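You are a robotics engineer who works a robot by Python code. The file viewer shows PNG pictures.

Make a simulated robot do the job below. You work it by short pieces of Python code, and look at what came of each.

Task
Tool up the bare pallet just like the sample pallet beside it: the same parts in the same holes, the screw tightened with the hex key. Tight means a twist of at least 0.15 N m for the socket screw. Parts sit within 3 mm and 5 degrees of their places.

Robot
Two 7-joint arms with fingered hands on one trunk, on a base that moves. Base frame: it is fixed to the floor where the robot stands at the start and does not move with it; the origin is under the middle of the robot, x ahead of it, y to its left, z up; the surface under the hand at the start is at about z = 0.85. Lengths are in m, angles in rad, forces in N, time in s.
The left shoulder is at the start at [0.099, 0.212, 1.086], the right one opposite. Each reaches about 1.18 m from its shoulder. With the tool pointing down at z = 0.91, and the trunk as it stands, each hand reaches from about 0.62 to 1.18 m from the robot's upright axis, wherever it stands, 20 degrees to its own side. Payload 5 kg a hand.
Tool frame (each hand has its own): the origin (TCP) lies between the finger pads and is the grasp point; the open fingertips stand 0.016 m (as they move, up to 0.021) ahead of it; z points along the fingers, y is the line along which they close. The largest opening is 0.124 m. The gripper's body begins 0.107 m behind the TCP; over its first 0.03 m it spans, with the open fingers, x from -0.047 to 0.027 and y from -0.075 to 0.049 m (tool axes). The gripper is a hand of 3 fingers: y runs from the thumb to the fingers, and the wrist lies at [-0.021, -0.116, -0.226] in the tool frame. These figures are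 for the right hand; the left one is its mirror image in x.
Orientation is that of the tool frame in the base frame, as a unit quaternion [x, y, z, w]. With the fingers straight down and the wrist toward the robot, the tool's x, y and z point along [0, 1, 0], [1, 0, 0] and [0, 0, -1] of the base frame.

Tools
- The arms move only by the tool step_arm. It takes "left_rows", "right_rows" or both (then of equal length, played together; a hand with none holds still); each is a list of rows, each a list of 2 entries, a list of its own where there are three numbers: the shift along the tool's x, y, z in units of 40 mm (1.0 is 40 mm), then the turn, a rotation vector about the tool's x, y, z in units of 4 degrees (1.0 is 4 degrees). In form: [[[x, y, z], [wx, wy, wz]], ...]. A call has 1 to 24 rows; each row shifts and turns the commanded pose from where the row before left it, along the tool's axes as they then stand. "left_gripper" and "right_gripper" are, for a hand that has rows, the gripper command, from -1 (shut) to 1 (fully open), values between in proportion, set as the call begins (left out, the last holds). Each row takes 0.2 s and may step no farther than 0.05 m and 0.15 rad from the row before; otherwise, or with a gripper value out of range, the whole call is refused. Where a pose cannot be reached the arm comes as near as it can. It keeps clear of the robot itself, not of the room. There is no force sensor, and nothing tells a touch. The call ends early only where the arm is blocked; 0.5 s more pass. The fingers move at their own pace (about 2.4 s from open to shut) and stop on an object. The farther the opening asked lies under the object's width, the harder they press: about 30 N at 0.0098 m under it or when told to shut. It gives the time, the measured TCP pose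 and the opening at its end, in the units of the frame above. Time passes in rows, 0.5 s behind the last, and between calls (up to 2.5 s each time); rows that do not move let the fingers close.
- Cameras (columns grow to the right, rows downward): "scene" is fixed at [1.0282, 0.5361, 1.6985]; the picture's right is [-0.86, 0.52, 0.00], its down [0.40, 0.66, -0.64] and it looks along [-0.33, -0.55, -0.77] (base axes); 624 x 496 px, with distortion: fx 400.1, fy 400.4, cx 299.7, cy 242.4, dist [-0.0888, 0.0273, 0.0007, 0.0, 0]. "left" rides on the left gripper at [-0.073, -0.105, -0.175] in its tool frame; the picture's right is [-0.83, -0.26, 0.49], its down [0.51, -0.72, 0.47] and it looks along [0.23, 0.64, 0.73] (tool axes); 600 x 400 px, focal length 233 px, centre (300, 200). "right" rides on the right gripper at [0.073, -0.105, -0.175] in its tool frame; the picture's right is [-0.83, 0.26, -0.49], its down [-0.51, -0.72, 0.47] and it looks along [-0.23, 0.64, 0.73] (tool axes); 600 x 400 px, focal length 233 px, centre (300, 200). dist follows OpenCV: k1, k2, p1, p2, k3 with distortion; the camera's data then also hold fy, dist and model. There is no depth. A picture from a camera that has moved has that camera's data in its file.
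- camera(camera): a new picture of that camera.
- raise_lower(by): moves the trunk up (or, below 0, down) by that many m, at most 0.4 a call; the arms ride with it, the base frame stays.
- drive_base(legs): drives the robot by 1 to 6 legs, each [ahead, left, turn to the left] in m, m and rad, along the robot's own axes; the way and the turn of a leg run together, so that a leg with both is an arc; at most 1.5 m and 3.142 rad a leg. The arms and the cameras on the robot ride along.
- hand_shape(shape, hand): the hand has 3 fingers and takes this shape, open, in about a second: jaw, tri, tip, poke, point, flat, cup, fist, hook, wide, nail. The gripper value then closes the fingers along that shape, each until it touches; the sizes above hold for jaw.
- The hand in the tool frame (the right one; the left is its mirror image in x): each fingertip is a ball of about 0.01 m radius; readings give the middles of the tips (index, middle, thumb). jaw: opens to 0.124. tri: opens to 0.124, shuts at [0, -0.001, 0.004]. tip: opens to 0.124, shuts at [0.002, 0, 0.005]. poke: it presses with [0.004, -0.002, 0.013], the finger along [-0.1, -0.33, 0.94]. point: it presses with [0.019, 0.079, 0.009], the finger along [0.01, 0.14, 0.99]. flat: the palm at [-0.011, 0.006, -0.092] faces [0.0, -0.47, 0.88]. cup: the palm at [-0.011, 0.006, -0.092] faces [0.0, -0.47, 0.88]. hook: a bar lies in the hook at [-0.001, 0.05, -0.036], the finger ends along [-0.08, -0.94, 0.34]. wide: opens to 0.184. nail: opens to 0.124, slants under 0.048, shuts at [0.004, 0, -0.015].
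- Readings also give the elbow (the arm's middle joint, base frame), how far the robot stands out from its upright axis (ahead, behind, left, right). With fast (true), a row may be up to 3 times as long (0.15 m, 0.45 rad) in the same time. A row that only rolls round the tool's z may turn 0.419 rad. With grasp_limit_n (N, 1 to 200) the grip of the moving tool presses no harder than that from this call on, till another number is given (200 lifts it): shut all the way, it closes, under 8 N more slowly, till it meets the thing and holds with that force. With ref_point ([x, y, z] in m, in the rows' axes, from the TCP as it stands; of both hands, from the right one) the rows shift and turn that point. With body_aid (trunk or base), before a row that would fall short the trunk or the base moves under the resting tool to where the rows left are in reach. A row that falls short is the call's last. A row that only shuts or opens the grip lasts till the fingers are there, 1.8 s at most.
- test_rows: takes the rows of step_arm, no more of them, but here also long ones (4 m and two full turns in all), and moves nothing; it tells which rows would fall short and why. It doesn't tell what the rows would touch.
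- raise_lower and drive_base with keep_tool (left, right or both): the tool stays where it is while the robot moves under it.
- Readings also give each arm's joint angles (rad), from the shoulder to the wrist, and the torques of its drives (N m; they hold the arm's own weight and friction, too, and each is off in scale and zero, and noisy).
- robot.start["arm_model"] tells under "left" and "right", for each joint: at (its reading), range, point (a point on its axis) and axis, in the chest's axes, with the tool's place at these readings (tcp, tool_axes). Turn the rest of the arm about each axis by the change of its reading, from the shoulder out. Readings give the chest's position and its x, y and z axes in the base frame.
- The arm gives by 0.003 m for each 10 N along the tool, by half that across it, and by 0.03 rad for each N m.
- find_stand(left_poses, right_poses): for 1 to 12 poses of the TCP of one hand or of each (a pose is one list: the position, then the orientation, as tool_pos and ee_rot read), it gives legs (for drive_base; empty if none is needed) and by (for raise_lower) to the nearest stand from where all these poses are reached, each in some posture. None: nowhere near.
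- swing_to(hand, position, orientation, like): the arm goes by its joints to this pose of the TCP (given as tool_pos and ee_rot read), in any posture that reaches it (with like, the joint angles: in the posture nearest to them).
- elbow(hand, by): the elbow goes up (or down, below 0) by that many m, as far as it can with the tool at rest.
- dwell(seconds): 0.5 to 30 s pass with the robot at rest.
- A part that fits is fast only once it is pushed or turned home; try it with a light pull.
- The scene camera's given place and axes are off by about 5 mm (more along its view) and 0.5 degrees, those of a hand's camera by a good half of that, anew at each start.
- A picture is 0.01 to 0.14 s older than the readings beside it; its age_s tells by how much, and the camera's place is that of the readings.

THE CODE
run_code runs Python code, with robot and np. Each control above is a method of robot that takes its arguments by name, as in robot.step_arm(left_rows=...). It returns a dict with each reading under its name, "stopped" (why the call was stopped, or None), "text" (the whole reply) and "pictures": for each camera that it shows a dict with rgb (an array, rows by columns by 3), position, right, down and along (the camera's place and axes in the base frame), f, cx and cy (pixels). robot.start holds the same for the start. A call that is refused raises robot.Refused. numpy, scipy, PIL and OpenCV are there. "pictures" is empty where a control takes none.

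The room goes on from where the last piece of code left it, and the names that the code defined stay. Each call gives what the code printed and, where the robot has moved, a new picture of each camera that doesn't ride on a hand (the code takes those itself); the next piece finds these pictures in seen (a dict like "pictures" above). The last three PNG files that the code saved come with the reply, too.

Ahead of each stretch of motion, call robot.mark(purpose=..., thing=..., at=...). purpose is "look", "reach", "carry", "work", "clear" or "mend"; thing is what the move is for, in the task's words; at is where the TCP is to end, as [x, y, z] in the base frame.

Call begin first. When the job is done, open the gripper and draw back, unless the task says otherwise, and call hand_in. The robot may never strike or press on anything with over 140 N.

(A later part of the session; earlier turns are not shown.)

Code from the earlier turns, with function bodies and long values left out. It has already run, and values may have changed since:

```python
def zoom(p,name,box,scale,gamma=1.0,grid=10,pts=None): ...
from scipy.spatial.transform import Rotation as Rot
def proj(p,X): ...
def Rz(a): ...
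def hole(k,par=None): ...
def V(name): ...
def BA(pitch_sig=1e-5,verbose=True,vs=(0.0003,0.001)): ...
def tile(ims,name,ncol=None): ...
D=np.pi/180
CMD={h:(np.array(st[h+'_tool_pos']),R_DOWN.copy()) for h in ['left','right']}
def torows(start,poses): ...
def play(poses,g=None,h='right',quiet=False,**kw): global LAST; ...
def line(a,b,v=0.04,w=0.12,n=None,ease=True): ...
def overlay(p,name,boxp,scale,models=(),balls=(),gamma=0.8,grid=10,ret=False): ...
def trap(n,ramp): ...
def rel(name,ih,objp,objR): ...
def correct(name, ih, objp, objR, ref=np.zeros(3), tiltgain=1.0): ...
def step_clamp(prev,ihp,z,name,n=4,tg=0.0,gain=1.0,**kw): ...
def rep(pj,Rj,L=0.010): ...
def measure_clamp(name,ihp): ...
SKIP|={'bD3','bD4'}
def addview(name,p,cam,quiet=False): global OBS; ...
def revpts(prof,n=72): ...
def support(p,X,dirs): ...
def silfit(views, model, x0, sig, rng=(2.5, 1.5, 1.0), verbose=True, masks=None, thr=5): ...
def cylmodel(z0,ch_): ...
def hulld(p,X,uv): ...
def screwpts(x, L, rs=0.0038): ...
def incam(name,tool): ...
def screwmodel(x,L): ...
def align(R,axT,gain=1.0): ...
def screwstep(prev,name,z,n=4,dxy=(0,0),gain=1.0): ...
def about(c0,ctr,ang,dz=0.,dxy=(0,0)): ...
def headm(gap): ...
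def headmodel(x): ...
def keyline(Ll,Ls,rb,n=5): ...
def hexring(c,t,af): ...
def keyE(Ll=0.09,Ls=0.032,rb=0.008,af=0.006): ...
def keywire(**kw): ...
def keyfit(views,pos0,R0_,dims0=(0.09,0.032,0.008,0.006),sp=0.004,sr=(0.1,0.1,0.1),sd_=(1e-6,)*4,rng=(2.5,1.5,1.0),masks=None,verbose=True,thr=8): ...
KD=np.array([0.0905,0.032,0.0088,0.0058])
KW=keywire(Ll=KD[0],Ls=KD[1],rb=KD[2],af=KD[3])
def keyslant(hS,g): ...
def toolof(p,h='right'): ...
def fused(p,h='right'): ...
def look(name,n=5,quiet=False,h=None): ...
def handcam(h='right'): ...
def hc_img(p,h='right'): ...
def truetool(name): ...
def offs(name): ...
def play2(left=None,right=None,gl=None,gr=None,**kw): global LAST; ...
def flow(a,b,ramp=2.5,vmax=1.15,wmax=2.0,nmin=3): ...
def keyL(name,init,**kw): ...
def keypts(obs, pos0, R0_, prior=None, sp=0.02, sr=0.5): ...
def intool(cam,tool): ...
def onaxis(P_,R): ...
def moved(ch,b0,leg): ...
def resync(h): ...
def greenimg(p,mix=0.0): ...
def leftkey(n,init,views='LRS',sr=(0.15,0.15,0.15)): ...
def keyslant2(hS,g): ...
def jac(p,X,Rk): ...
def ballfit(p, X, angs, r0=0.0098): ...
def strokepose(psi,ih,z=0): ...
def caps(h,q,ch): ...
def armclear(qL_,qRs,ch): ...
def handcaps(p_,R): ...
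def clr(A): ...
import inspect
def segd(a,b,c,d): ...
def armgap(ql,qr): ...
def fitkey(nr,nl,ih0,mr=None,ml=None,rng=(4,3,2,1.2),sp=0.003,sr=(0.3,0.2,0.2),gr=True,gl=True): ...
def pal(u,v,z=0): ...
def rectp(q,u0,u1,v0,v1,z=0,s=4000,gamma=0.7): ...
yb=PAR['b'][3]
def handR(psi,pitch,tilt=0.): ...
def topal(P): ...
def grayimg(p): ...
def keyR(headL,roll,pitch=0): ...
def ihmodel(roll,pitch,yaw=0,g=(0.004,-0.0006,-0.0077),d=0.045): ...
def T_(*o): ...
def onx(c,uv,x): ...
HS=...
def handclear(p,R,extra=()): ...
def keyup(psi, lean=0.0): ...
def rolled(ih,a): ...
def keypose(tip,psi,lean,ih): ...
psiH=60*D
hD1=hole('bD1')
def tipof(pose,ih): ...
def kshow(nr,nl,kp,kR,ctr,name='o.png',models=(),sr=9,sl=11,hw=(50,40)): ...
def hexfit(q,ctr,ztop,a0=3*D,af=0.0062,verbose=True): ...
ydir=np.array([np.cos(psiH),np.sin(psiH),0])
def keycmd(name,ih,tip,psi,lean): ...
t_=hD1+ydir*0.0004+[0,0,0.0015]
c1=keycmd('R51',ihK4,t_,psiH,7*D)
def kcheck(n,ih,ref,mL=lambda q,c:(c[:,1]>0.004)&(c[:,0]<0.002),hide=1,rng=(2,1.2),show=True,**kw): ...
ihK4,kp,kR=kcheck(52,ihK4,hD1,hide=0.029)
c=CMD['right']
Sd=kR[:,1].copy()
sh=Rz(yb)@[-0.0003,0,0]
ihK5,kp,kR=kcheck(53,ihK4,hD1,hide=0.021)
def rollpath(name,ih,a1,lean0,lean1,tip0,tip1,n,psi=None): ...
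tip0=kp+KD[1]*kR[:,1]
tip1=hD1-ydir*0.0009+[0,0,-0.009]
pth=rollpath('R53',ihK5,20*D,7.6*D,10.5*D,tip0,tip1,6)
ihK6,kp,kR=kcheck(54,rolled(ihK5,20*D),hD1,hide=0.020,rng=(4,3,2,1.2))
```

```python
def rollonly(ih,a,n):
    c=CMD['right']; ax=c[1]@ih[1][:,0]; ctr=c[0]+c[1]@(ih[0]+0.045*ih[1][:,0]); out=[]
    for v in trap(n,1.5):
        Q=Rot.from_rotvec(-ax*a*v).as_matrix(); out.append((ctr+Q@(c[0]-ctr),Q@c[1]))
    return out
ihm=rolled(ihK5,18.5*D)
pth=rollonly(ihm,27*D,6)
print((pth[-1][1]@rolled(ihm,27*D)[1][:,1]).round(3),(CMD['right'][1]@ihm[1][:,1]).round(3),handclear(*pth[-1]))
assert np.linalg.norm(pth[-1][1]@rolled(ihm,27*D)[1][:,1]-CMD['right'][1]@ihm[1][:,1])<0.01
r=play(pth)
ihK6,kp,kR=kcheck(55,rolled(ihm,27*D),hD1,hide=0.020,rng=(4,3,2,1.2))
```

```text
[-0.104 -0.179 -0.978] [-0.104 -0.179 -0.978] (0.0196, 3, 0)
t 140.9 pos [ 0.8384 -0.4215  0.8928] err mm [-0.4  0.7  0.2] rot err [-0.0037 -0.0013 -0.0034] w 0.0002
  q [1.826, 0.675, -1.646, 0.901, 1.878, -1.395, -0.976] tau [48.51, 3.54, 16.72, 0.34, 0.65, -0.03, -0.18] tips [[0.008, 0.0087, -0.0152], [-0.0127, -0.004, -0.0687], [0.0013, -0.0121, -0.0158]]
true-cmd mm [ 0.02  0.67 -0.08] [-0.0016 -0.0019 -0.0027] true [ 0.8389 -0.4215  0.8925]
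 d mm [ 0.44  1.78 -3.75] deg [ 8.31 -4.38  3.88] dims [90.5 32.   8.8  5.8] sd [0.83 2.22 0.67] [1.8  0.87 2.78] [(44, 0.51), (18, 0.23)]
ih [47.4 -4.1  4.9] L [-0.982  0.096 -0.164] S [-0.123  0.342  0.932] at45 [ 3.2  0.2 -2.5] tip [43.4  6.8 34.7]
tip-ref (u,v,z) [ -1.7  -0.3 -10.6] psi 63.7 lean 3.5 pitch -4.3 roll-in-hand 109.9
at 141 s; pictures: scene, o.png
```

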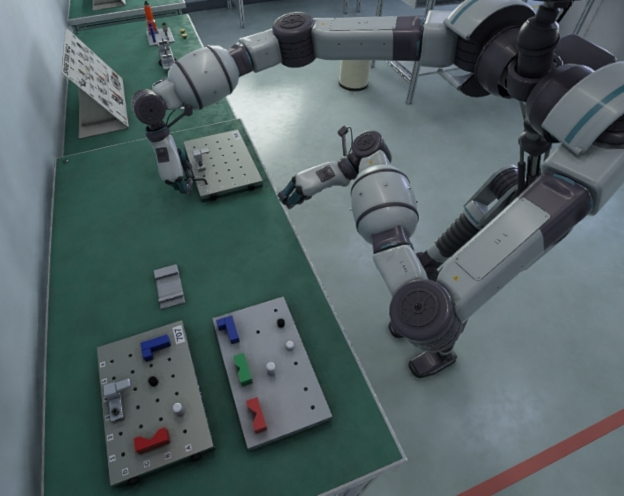

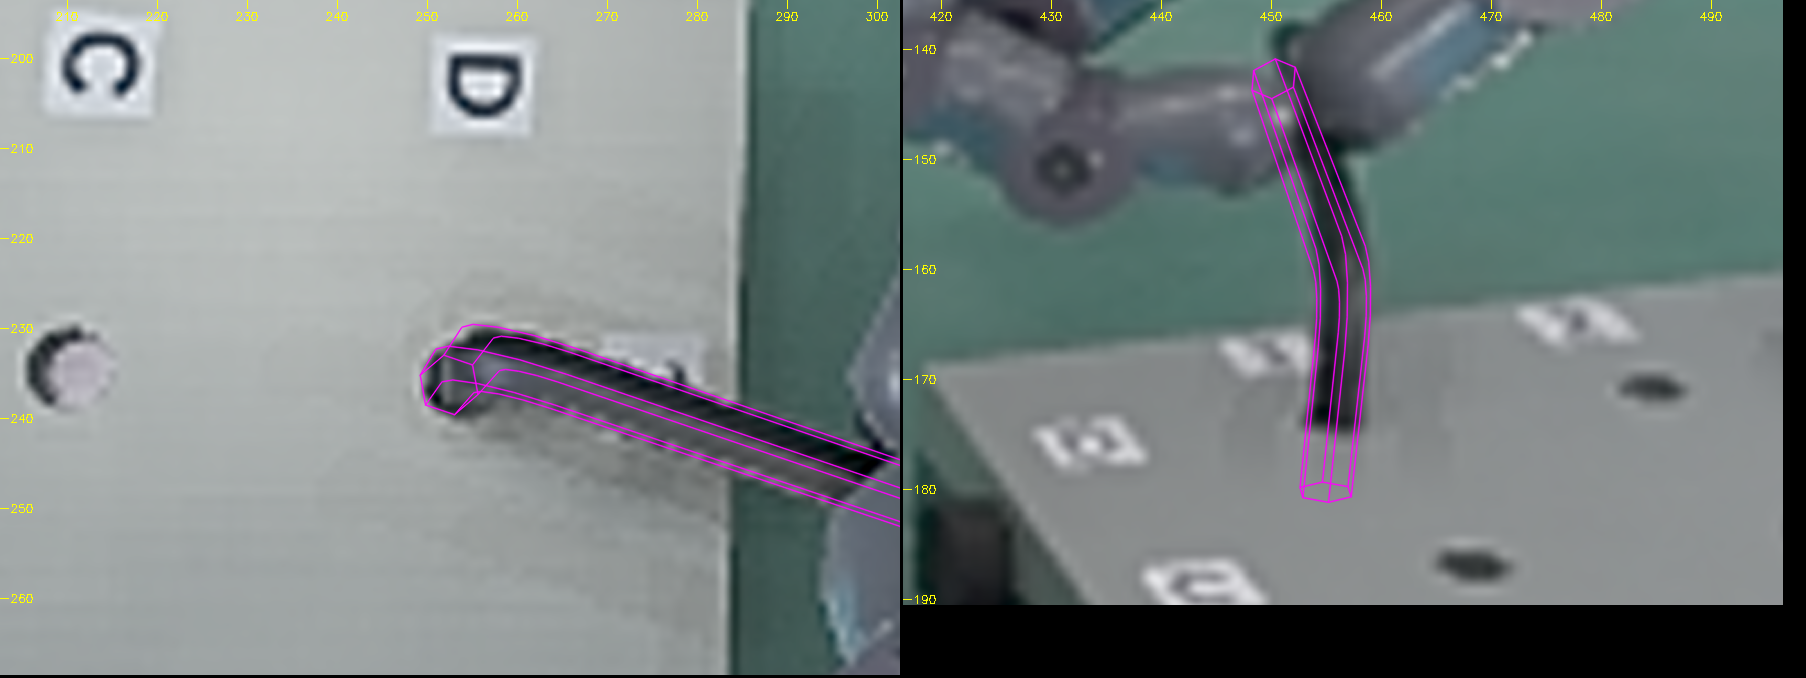

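```python
tile([overlay(V(n),'',[280,205,340,285],8,gamma=0.55,ret=True) for n in ('R43','R50','R53','R55')],'o.png')
src=inspect.getsource(keyfit).replace("verbose=True,thr=8):","verbose=True,thr=8,extra=None):").replace("+[x/sig])","+[x/sig]+([extra(pos0+R0_@x[:3],R0_@Rot.from_rotvec(x[3:6]).as_matrix())] if extra else []))")
exec(src)
GP=np.array([0.0042,-0.0009,-0.0072])
def fitkey(nr,nl,ih0,mr=None,ml=None,rng=(4,3,2,1.2),sp=0.003,sr=(0.3,0.2,0.2),gr=True,gl=True):
    tp,tR=truetool(nr); vs=[greenimg(V(nr)) if gr else V(nr)]; ms=[mr]
    if nl: vs.append(greenimg(V(nl)) if gl else V(nl)); ms.append(ml)
    ex=lambda p_,R_:(tR.T@(p_+0.045*R_[:,0]-tp)-GP)/np.array([0.0007,0.0004,0.0003])
    kp,kR,_=keyfit(vs,tp+tR@ih0[0],tR@ih0[1],dims0=KD,sp=sp,sr=sr,rng=rng,masks=ms,extra=ex)
    ih=(tR.T@(kp-tp),tR.T@kR); print('ih',(ih[0]*1000).round(1),'L',ih[1][:,0].round(3),'S',ih[1][:,1].round(3),'at45',((ih[0]+0.045*ih[1][:,0])*1000).round(1),'tip',((ih[0]+KD[1]*ih[1][:,1])*1000).round(1))
    return ih,kp,kR
ihK6,kp,kR=fitkey('R55','L55',rolled(ihK4,52*D),lambda q,c:(c[:,0]<0.033)&(c[:,1]<0.001),lambda q,c:(c[:,1]<0.02)&(c[:,0]<0.03),gr=False,gl=False,sr=(0.15,0.05,0.05))
print(topal(kp+KD[1]*kR[:,1])-topal(hD1),topal(kp)-topal(hD1)); kshow('R55','L55',kp,kR,hD1+[0,0,0.012],name='o2.png')
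```

```text
d mm [ 0.54  1.69 -3.64] deg [ 0.12 -2.86 -2.38] dims [90.5 32.   8.8  5.8] sd [0.8  0.82 0.25] [1.19 0.78 1.31] [(26, 0.59), (43, 0.23)]
ih [47.2 -4.2  4.9] L [-0.963  0.037 -0.266] S [-0.239  0.334  0.912] at45 [ 3.9 -2.5 -7.1] tip [39.6  6.5 34. ]
[  1.8   1.4 -10.5] [ 1.3 -1.4 21.3]
at 141 s; pictures: o.png, o2.png
```

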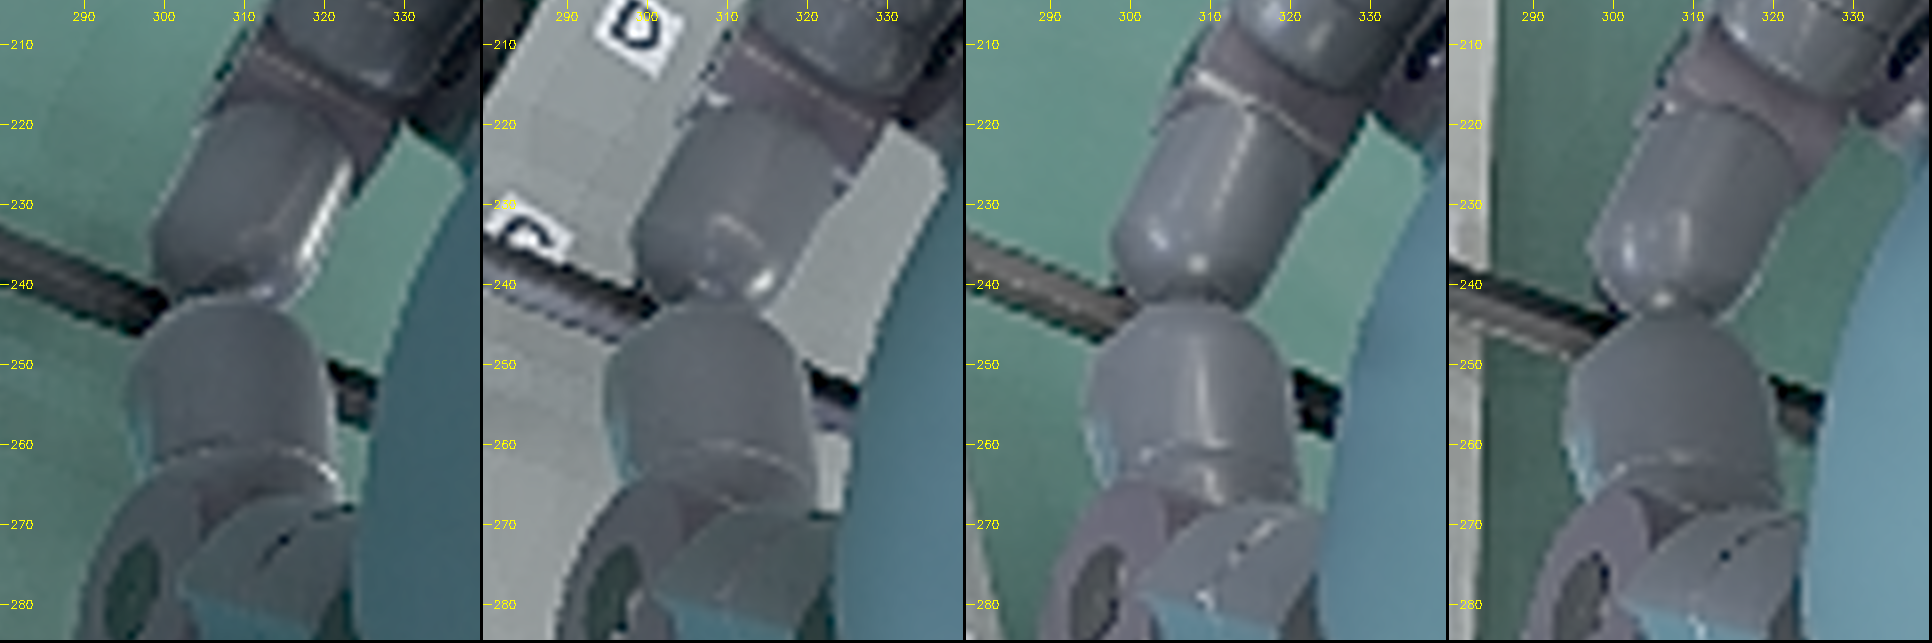

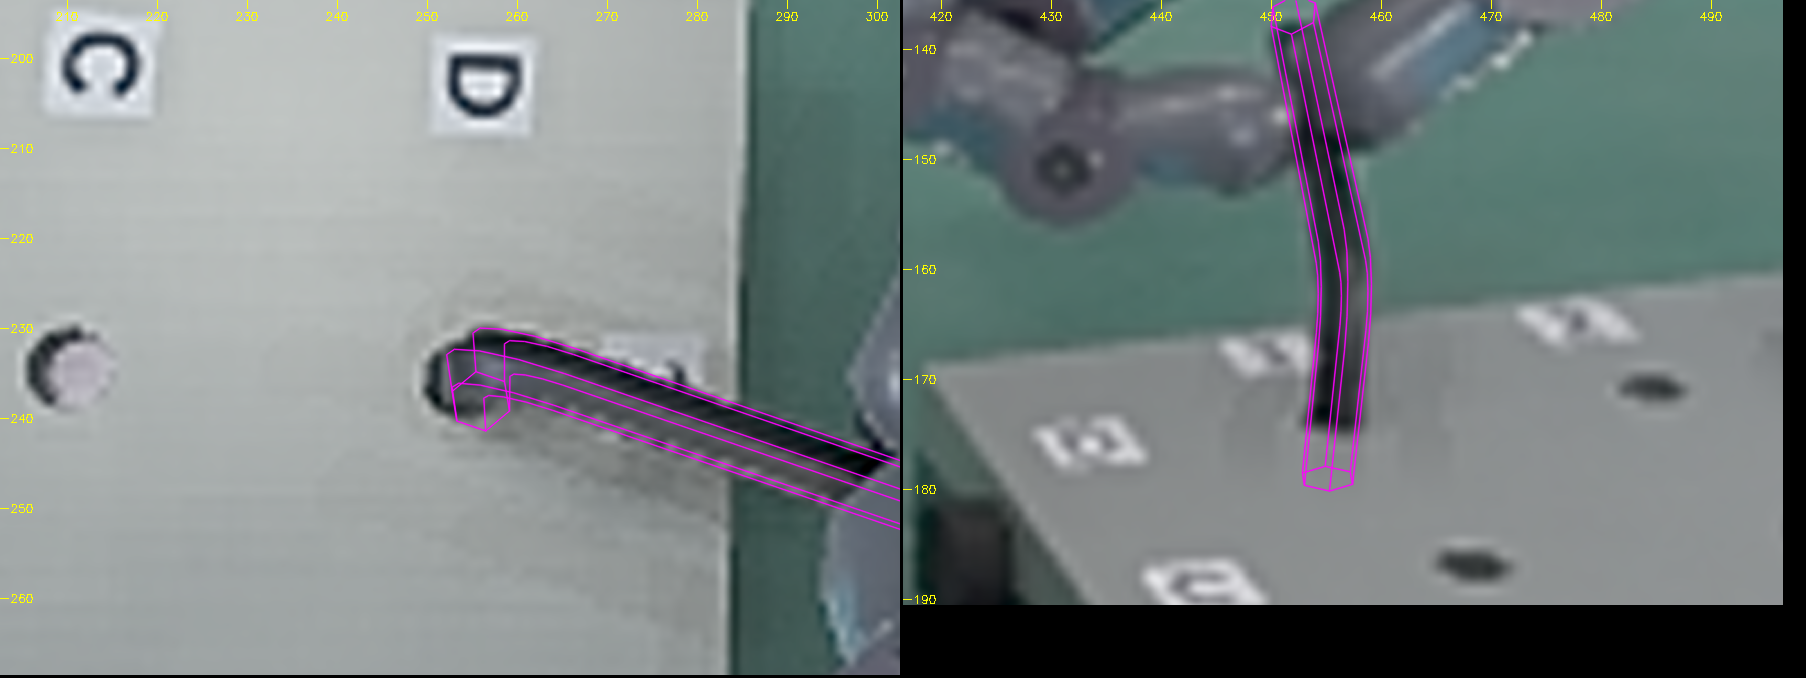

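```python
c=CMD['right']
robot.mark(purpose='carry',thing='hex key',at=[0.81,-0.44,0.935])
r=play([(c[0]-ydir*s_+[0,0,z],c[1]) for s_,z in ((0.0015,0.001),(0.003,0.004),(0.003,0.009),(0.003,0.017),(0.003,0.029),(0.003,0.039),(0.003,0.043))])
ih0=ihmodel(114*D,13*D,g=GP)
look('R56'); look('L56'); BA(vs=(0.0008,0.002),verbose=False); offs('R56')
ihK7,kp,kR=fitkey('R56','L56',ih0,lambda q,c:(c[:,0]<0.033)&(c[:,1]<0.004),lambda q,c:(c[:,0]<0.03),gr=False,gl=False,sr=(0.15,0.05,0.05))
tip=kp+KD[1]*kR[:,1]; print(topal(tip)-topal(hD1),topal(kp)-topal(hD1)); kshow('R56','L56',kp,kR,kp+[0,0,-0.008])
kshow('R56','L56',None,kR,kp+[0,0,-0.008],name='o2.png')
```

```text
t 142.7 pos [ 0.8359 -0.4236  0.9356] err mm [-1.4  1.2  0. ] rot err [ 0.0021  0.0018 -0.0005] w 0.0002
  q [1.868, 0.691, -1.641, 0.923, 1.885, -1.447, -0.956] tau [48.58, 2.1, 16.74, -0.3, 0.68, -0.19, -0.1] tips [[0.008, 0.0087, -0.0152], [-0.0127, -0.004, -0.0687], [0.0013, -0.0121, -0.0158]]
R56 11 bA1 bA2 bA3 bA4 bB1 bB2 bB3 bB4 bC2 bC3 bD2 r 0.004
L56 10 bA1 bA2 bB1 bB2 bB3 bC1 bC2 bC3 bC4 bD2 r 0.0037
true-cmd mm [0.11 1.22 0.54] [ 0.002   0.0016 -0.001 ] true [ 0.8374 -0.4236  0.9361]
 d mm [ 0.36  2.36 -3.68] deg [-0.99 -3.43 -3.25] dims [90.5 32.   8.8  5.8] sd [0.58 0.53 0.19] [0.69 0.61 1.09] [(29, 0.44), (58, 0.18)]
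ih [46.9 -3.3  6.4] L [-0.954  0.032 -0.298] S [-0.262  0.392  0.882] at45 [ 3.9 -1.8 -7. ] tip [38.5  9.2 34.6]
[ 2.3  2.  31.5] [ 0.3  0.8 63.4]
at 143 s; pictures: scene, o.png, o2.png
```

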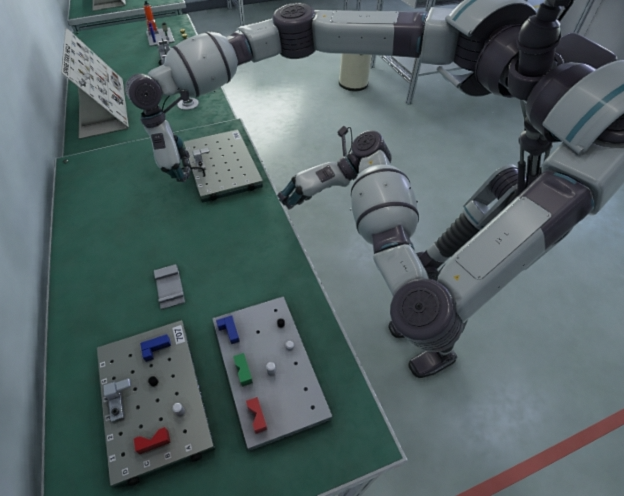

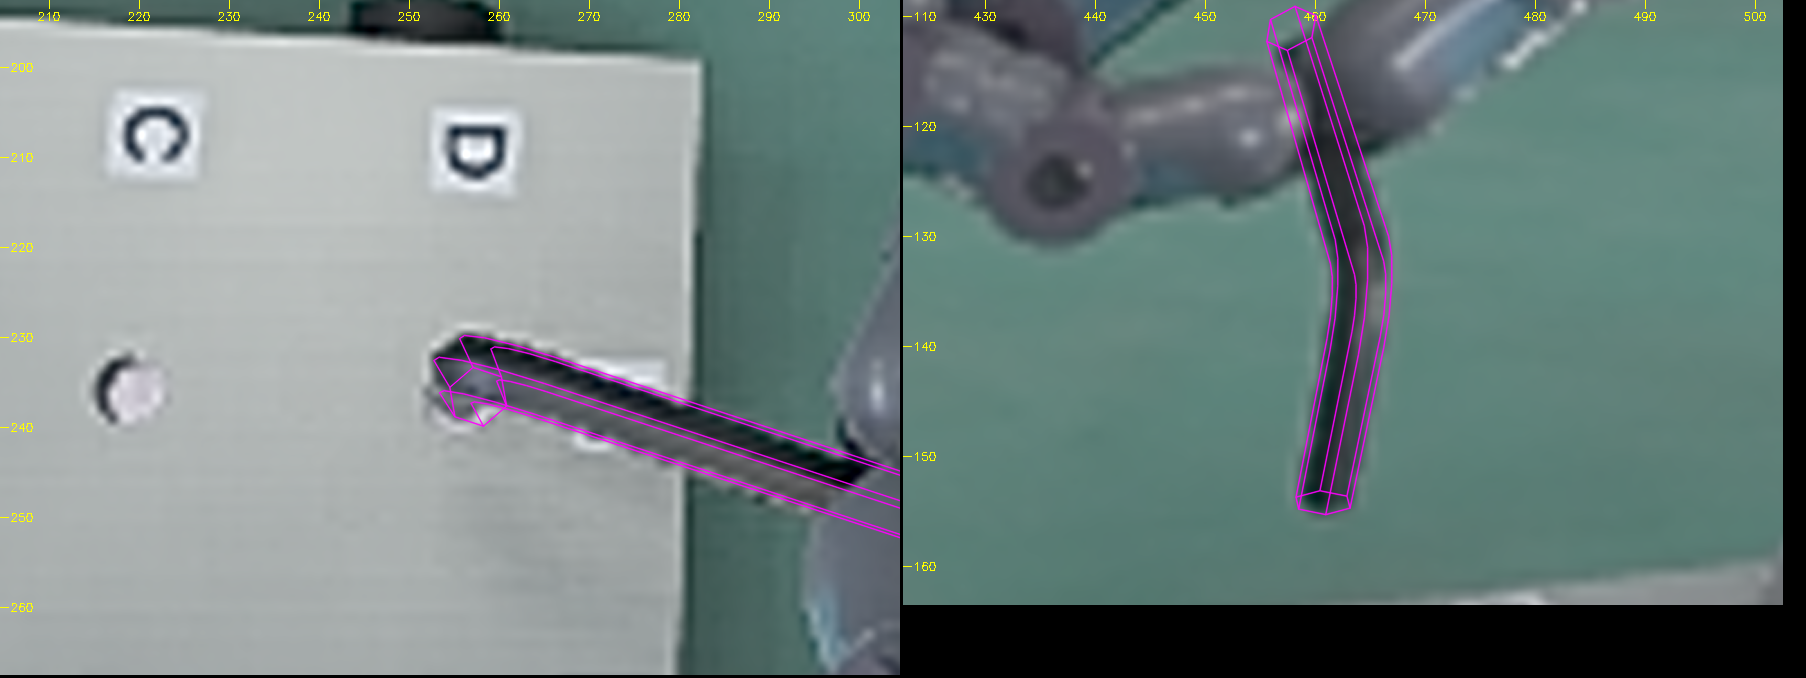

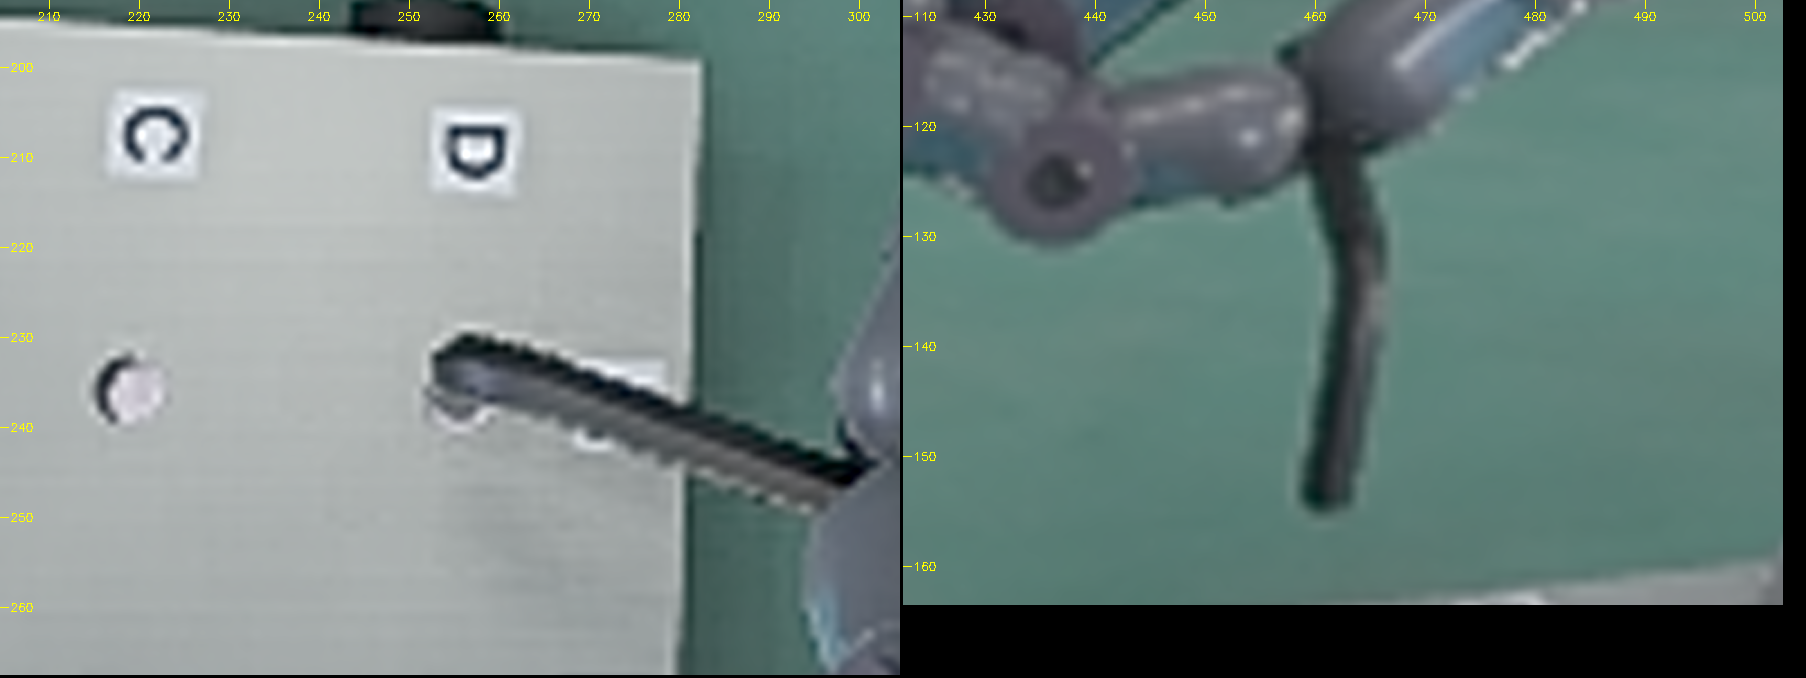

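```python
from scipy.spatial import ConvexHull
def silmask(p,kp,kR,margin=0.6):
    g=keyE(*KD)@kR.T+kp; u=proj(p,g.reshape(-1,3)).reshape(-1,6,2); hulls=[ConvexHull(np.r_[u[i],u[i+1]]).equations for i in range(len(u)-1)]
    return lambda q:np.min([(q@h[:,:2].T+h[:,2]).max(1) for h in hulls],0)>-margin
def fitkey2(nr,nl,ih0,mr,ml,rng=(3,2,1.2),gsd=(0.001,0.001,0.001),gp=None,sr=(0.15,0.06,0.06),reps=2,pts=(),thr=8,gr=False):
    tp,tR=truetool(nr); gp=GP if gp is None else gp; kp,kR=tp+tR@ih0[0],tR@ih0[1]
    vs=[greenimg(V(nr)) if gr else V(nr)]+([V(nl)] if nl else [])
    def ex(p_,R_): return np.concatenate([(tR.T@(p_+0.045*R_[:,0]-tp)-gp)/np.array(gsd)]+[f(p_,R_) for f in pts])
    for i in range(reps):
        sm=[silmask(v,kp,kR) for v in vs]; ms=[(lambda q,c,m=m,s_=s_:m(q,c)&s_(q)) for m,s_ in zip((mr,ml),sm)]
        kp,kR,_=keyfit(vs,kp,kR,dims0=KD,sp=0.003,sr=sr,rng=rng if i==0 else rng[-2:],masks=ms,extra=ex,verbose=i==reps-1,thr=thr)
    ih=(tR.T@(kp-tp),tR.T@kR); print('ih',(ih[0]*1000).round(1),'L',ih[1][:,0].round(3),'S',ih[1][:,1].round(3),'at45',((ih[0]+0.045*ih[1][:,0])*1000).round(1),'tip',((ih[0]+KD[1]*ih[1][:,1])*1000).round(1))
    return ih,kp,kR
qL56=V('L56')
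endtop=lambda p_,R_:np.array([(proj(qL56,keyE(*KD)[0]@R_.T+p_)[:,1].min()-112.3)/0.25])
print(keyE(*KD)[0].mean(0))
ihK7,kp,kR=fitkey2('R56','L56',ihmodel(114*D,15*D,g=GP+[0,-0.001,0.0012]),lambda q,c:(c[:,0]<0.034),lambda q,c:(c[:,0]<0.03),pts=[endtop],gsd=(0.0007,0.001,0.0015))
tip=kp+KD[1]*kR[:,1]; print(topal(tip)-topal(hD1),topal(kp)-topal(hD1)); kshow('R56','L56',kp,kR,kp+[0,0,-0.008])
```

```text
[0.0905 0.     0.    ]
 d mm [ 0.08  0.01 -0.18] deg [ 0.31 -0.28  0.05] dims [90.5 32.   8.8  5.8] sd [0.22 0.34 0.16] [0.53 0.51 0.5 ] [(50, 0.43), (58, 0.18)]
ih [46.7 -3.5  5.5] L [-0.971  0.047 -0.232] S [-0.197  0.387  0.901] at45 [ 3.  -1.4 -5. ] tip [40.4  8.9 34.3]
[ 0.6  1.3 32.3] [ 0.7  0.8 64.3]
at 143 s; pictures: o.png
```

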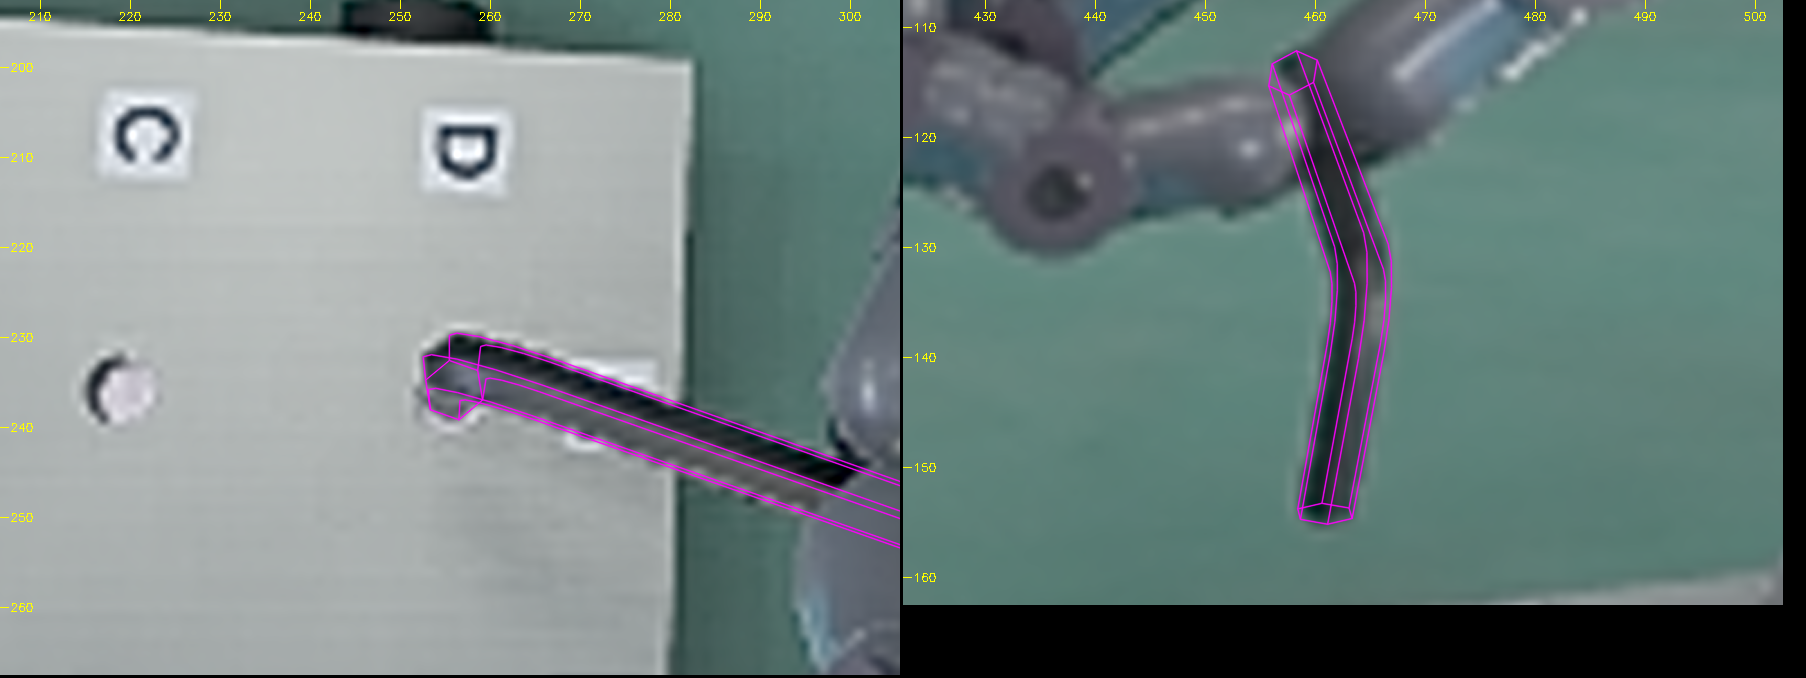

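```python
GP=ihK7[0]+0.045*ihK7[1][:,0]
H=hole('bD3')+[0,0,0.012]; ztop=H[2]+0.0121
sk=np.array([H[0],H[1],ztop])+Rz(yb)@[0.0002,-0.0001,0]
psi1=yb+5*D+150*D; print(psi1/D)
def keyarc(c,b,ih,yaw,lift,n,ramp=3):
    t0,t1=tipof(c,ih),tipof(b,ih); rest=Rot.from_matrix((Rz(yaw)@c[1]).T@b[1]).as_rotvec(); out=[]
    for v in trap(n,ramp):
        R_=Rz(yaw*v)@c[1]@Rot.from_rotvec(rest*v).as_matrix(); tip_=t0*(1-v)+t1*v+[0,0,lift*np.sin(np.pi*v)**0.5 if v<1-1e-9 else 0]
        out.append((tip_-R_@(ih[0]+KD[1]*ih[1][:,1]),R_))
    return out
b=keypose(sk+[0,0,0.003],psi1,0,ihK7)
pth=keyarc(CMD['right'],b,ihK7,psi1-60*D,0.004,13)
print(np.linalg.norm(np.array(torows(CMD['right'],pth)),axis=2).max(0),min(handclear(*s_) for s_ in pth),[topal(tipof(s_,ihK7))[1:].tolist() for s_ in pth[-5:]])
tr=robot.test_rows(right_rows=torows(CMD['right'],pth))['text']; print(tr[:80])
if 'every row' in tr:
    robot.mark(purpose='carry',thing='hex key',at=[float(x) for x in b[0]])
    r=play(pth)
    look('R57'); look('L57'); BA(vs=(0.0008,0.002),verbose=False); offs('R57')
    tp,tR=truetool('R57'); kshow('R57','L57',tp+tR@ihK7[0],tR@ihK7[1],sk+[0,0,0.012],hw=(40,40),sr=11)
    kshow('R57','L57',None,None,sk+[0,0,0.012],hw=(40,40),sr=11,name='o2.png')
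```

```text
145.18934411697083
[0.1472 1.9785] (0.0454, 8, 4) [[60.0, 31.7], [67.4, 30.6], [74.1, 29.4], [78.3, 28.3], [80.1, 27.1]]
every row is in reach
right fingertips at the last pose, as now bent (base frame
t 145.8 pos [ 0.8098 -0.4404  0.9299] err mm [ 0.   1.1 -1. ] rot err [-0.0022  0.0028  0.0055] w 0.0002
  q [1.927, 0.724, -1.731, 1.157, 1.698, -1.677, -2.162] tau [46.57, 1.04, 18.0, -0.38, 0.13, -0.66, -0.13] tips [[0.006, 0.0075, -0.0152], [-0.0127, -0.004, -0.0687], [0.0042, -0.0123, -0.0167]]
R57 18 bA1 bA2 bA3 bA4 bA5 bA6 bB1 bB2 bB3 bB4 bB5 bB6 bC2 bC3 bC5 bC6 bD5 bD6 r 0.004
L57 10 bA1 bA2 bB1 bB2 bB3 bC1 bC2 bC3 bC4 bD2 r 0.0037
true-cmd mm [ 0.53  1.06 -0.07] [-0.0015  0.0019  0.0021] true [ 0.8103 -0.4405  0.9309]
at 146 s; pictures: scene, o.png, o2.png
```

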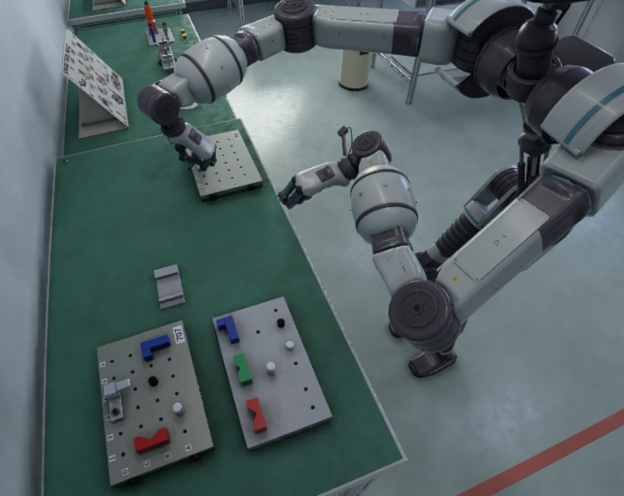

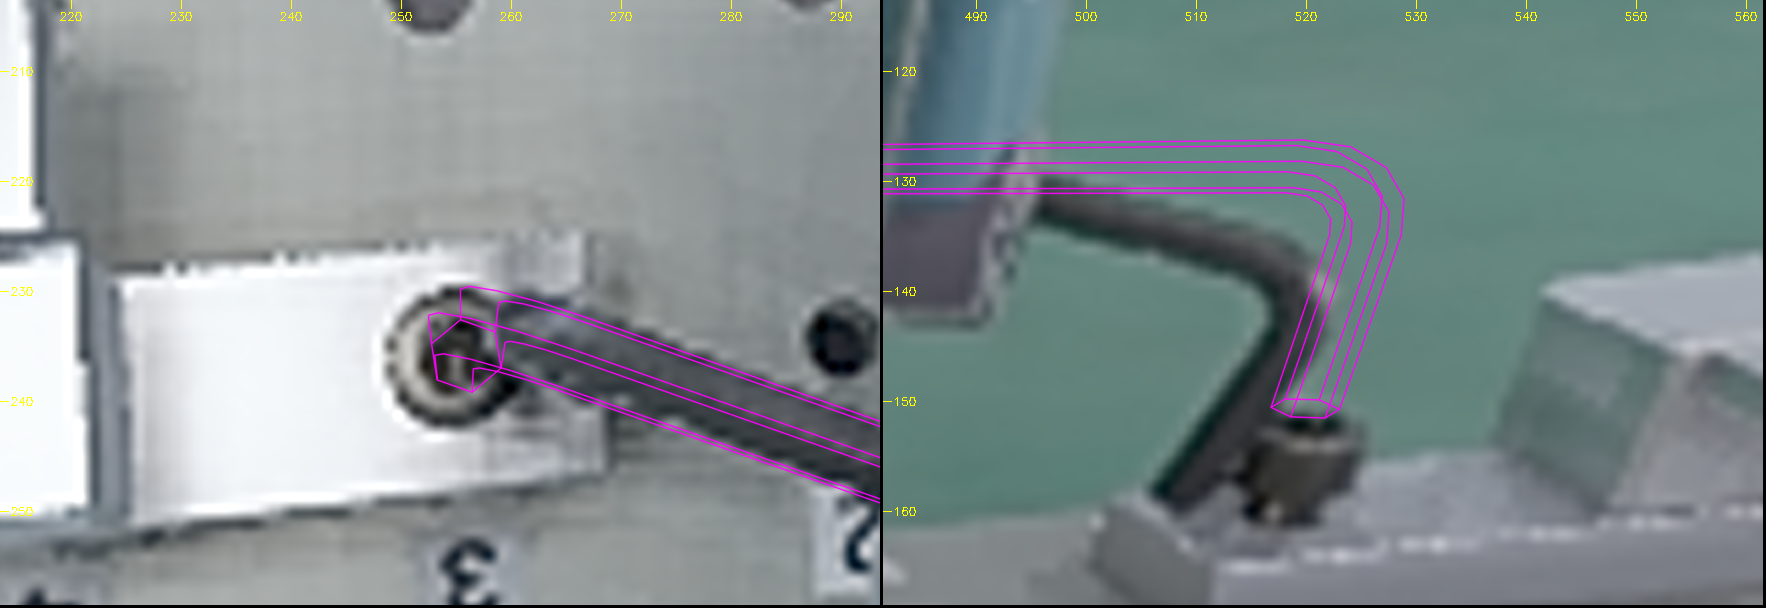

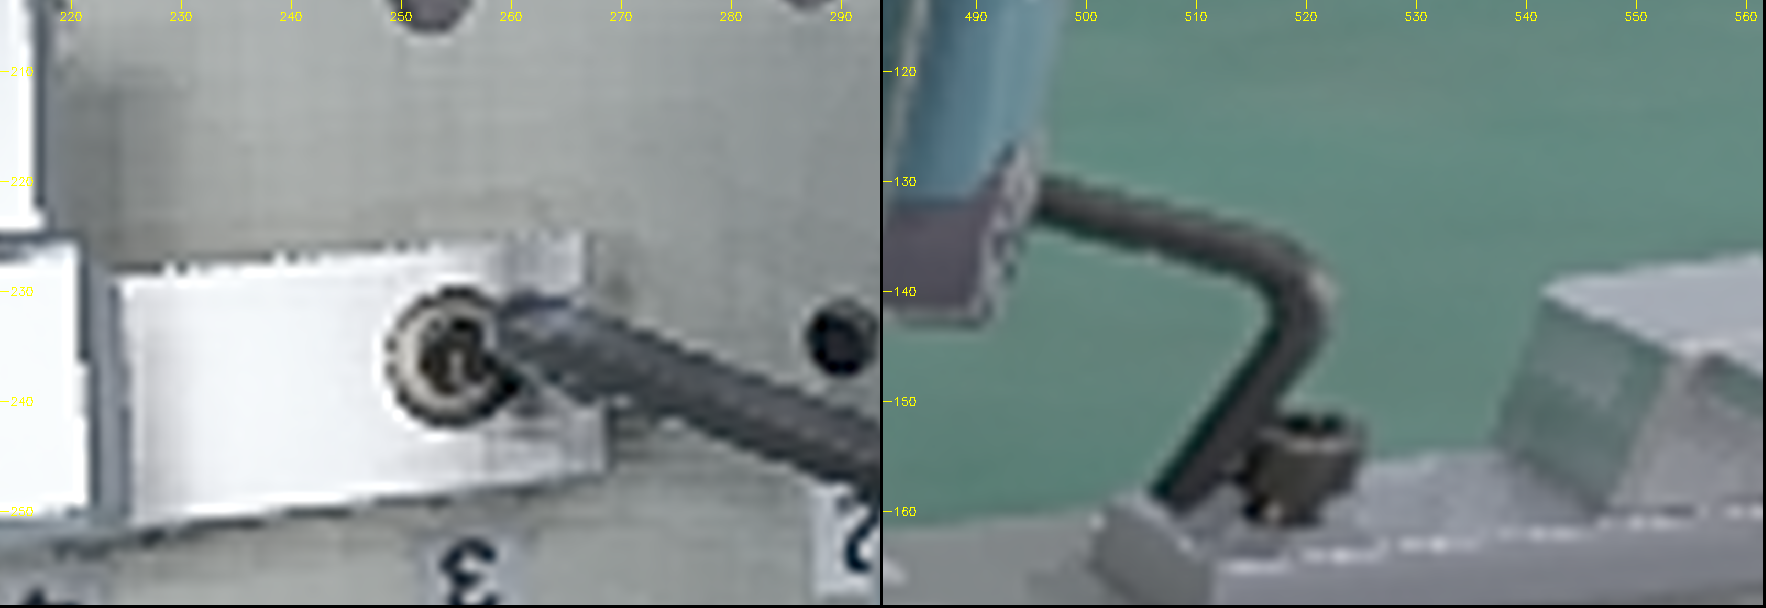

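```python
ihK8,kp,kR=fitkey2('R57','L57',ihmodel(113*D,30*D,g=GP),lambda q,c:(c[:,0]<0.034),lambda q,c:(c[:,0]<0.03)&(c[:,1]<0.027),gsd=(0.002,0.002,0.003),rng=(4,3,2,1.2),reps=3)
tip=kp+KD[1]*kR[:,1]; print(topal(tip)-topal(hole('bD3')),topal(kp)-topal(hole('bD3')))
tile([overlay(V('R57'),'',[235,205,335,275],9,models=[(KW,kp,kR)],gamma=0.55,ret=True),overlay(V('L57'),'',[450,100,540,170],10,models=[(KW,kp,kR)],gamma=0.55,ret=True)],'o.png')
tile([overlay(V(n),'',[280,215,335,270],11,gamma=0.5,ret=True) for n in ('R50','R56','R57')],'o2.png')
zoom(V('L57'),'z.png',[440,90,540,170],12,0.55)
```

```text
d mm [ 0.01  0.01 -0.  ] deg [-0.07  0.   -0.02] dims [90.5 32.   8.8  5.8] sd [0.31 0.31 0.32] [0.93 0.79 0.8 ] [(53, 0.46), (45, 0.37)]
ih [43.8  4.2 16.3] L [-0.889 -0.121 -0.441] S [-0.453  0.087  0.887] at45 [ 3.8 -1.2 -3.6] tip [29.4  7.  44.7]
[10.4 -5.5 16.2] [-1.6 -2.8 45.8]
at 146 s; pictures: o.png, o2.png, z.png
```

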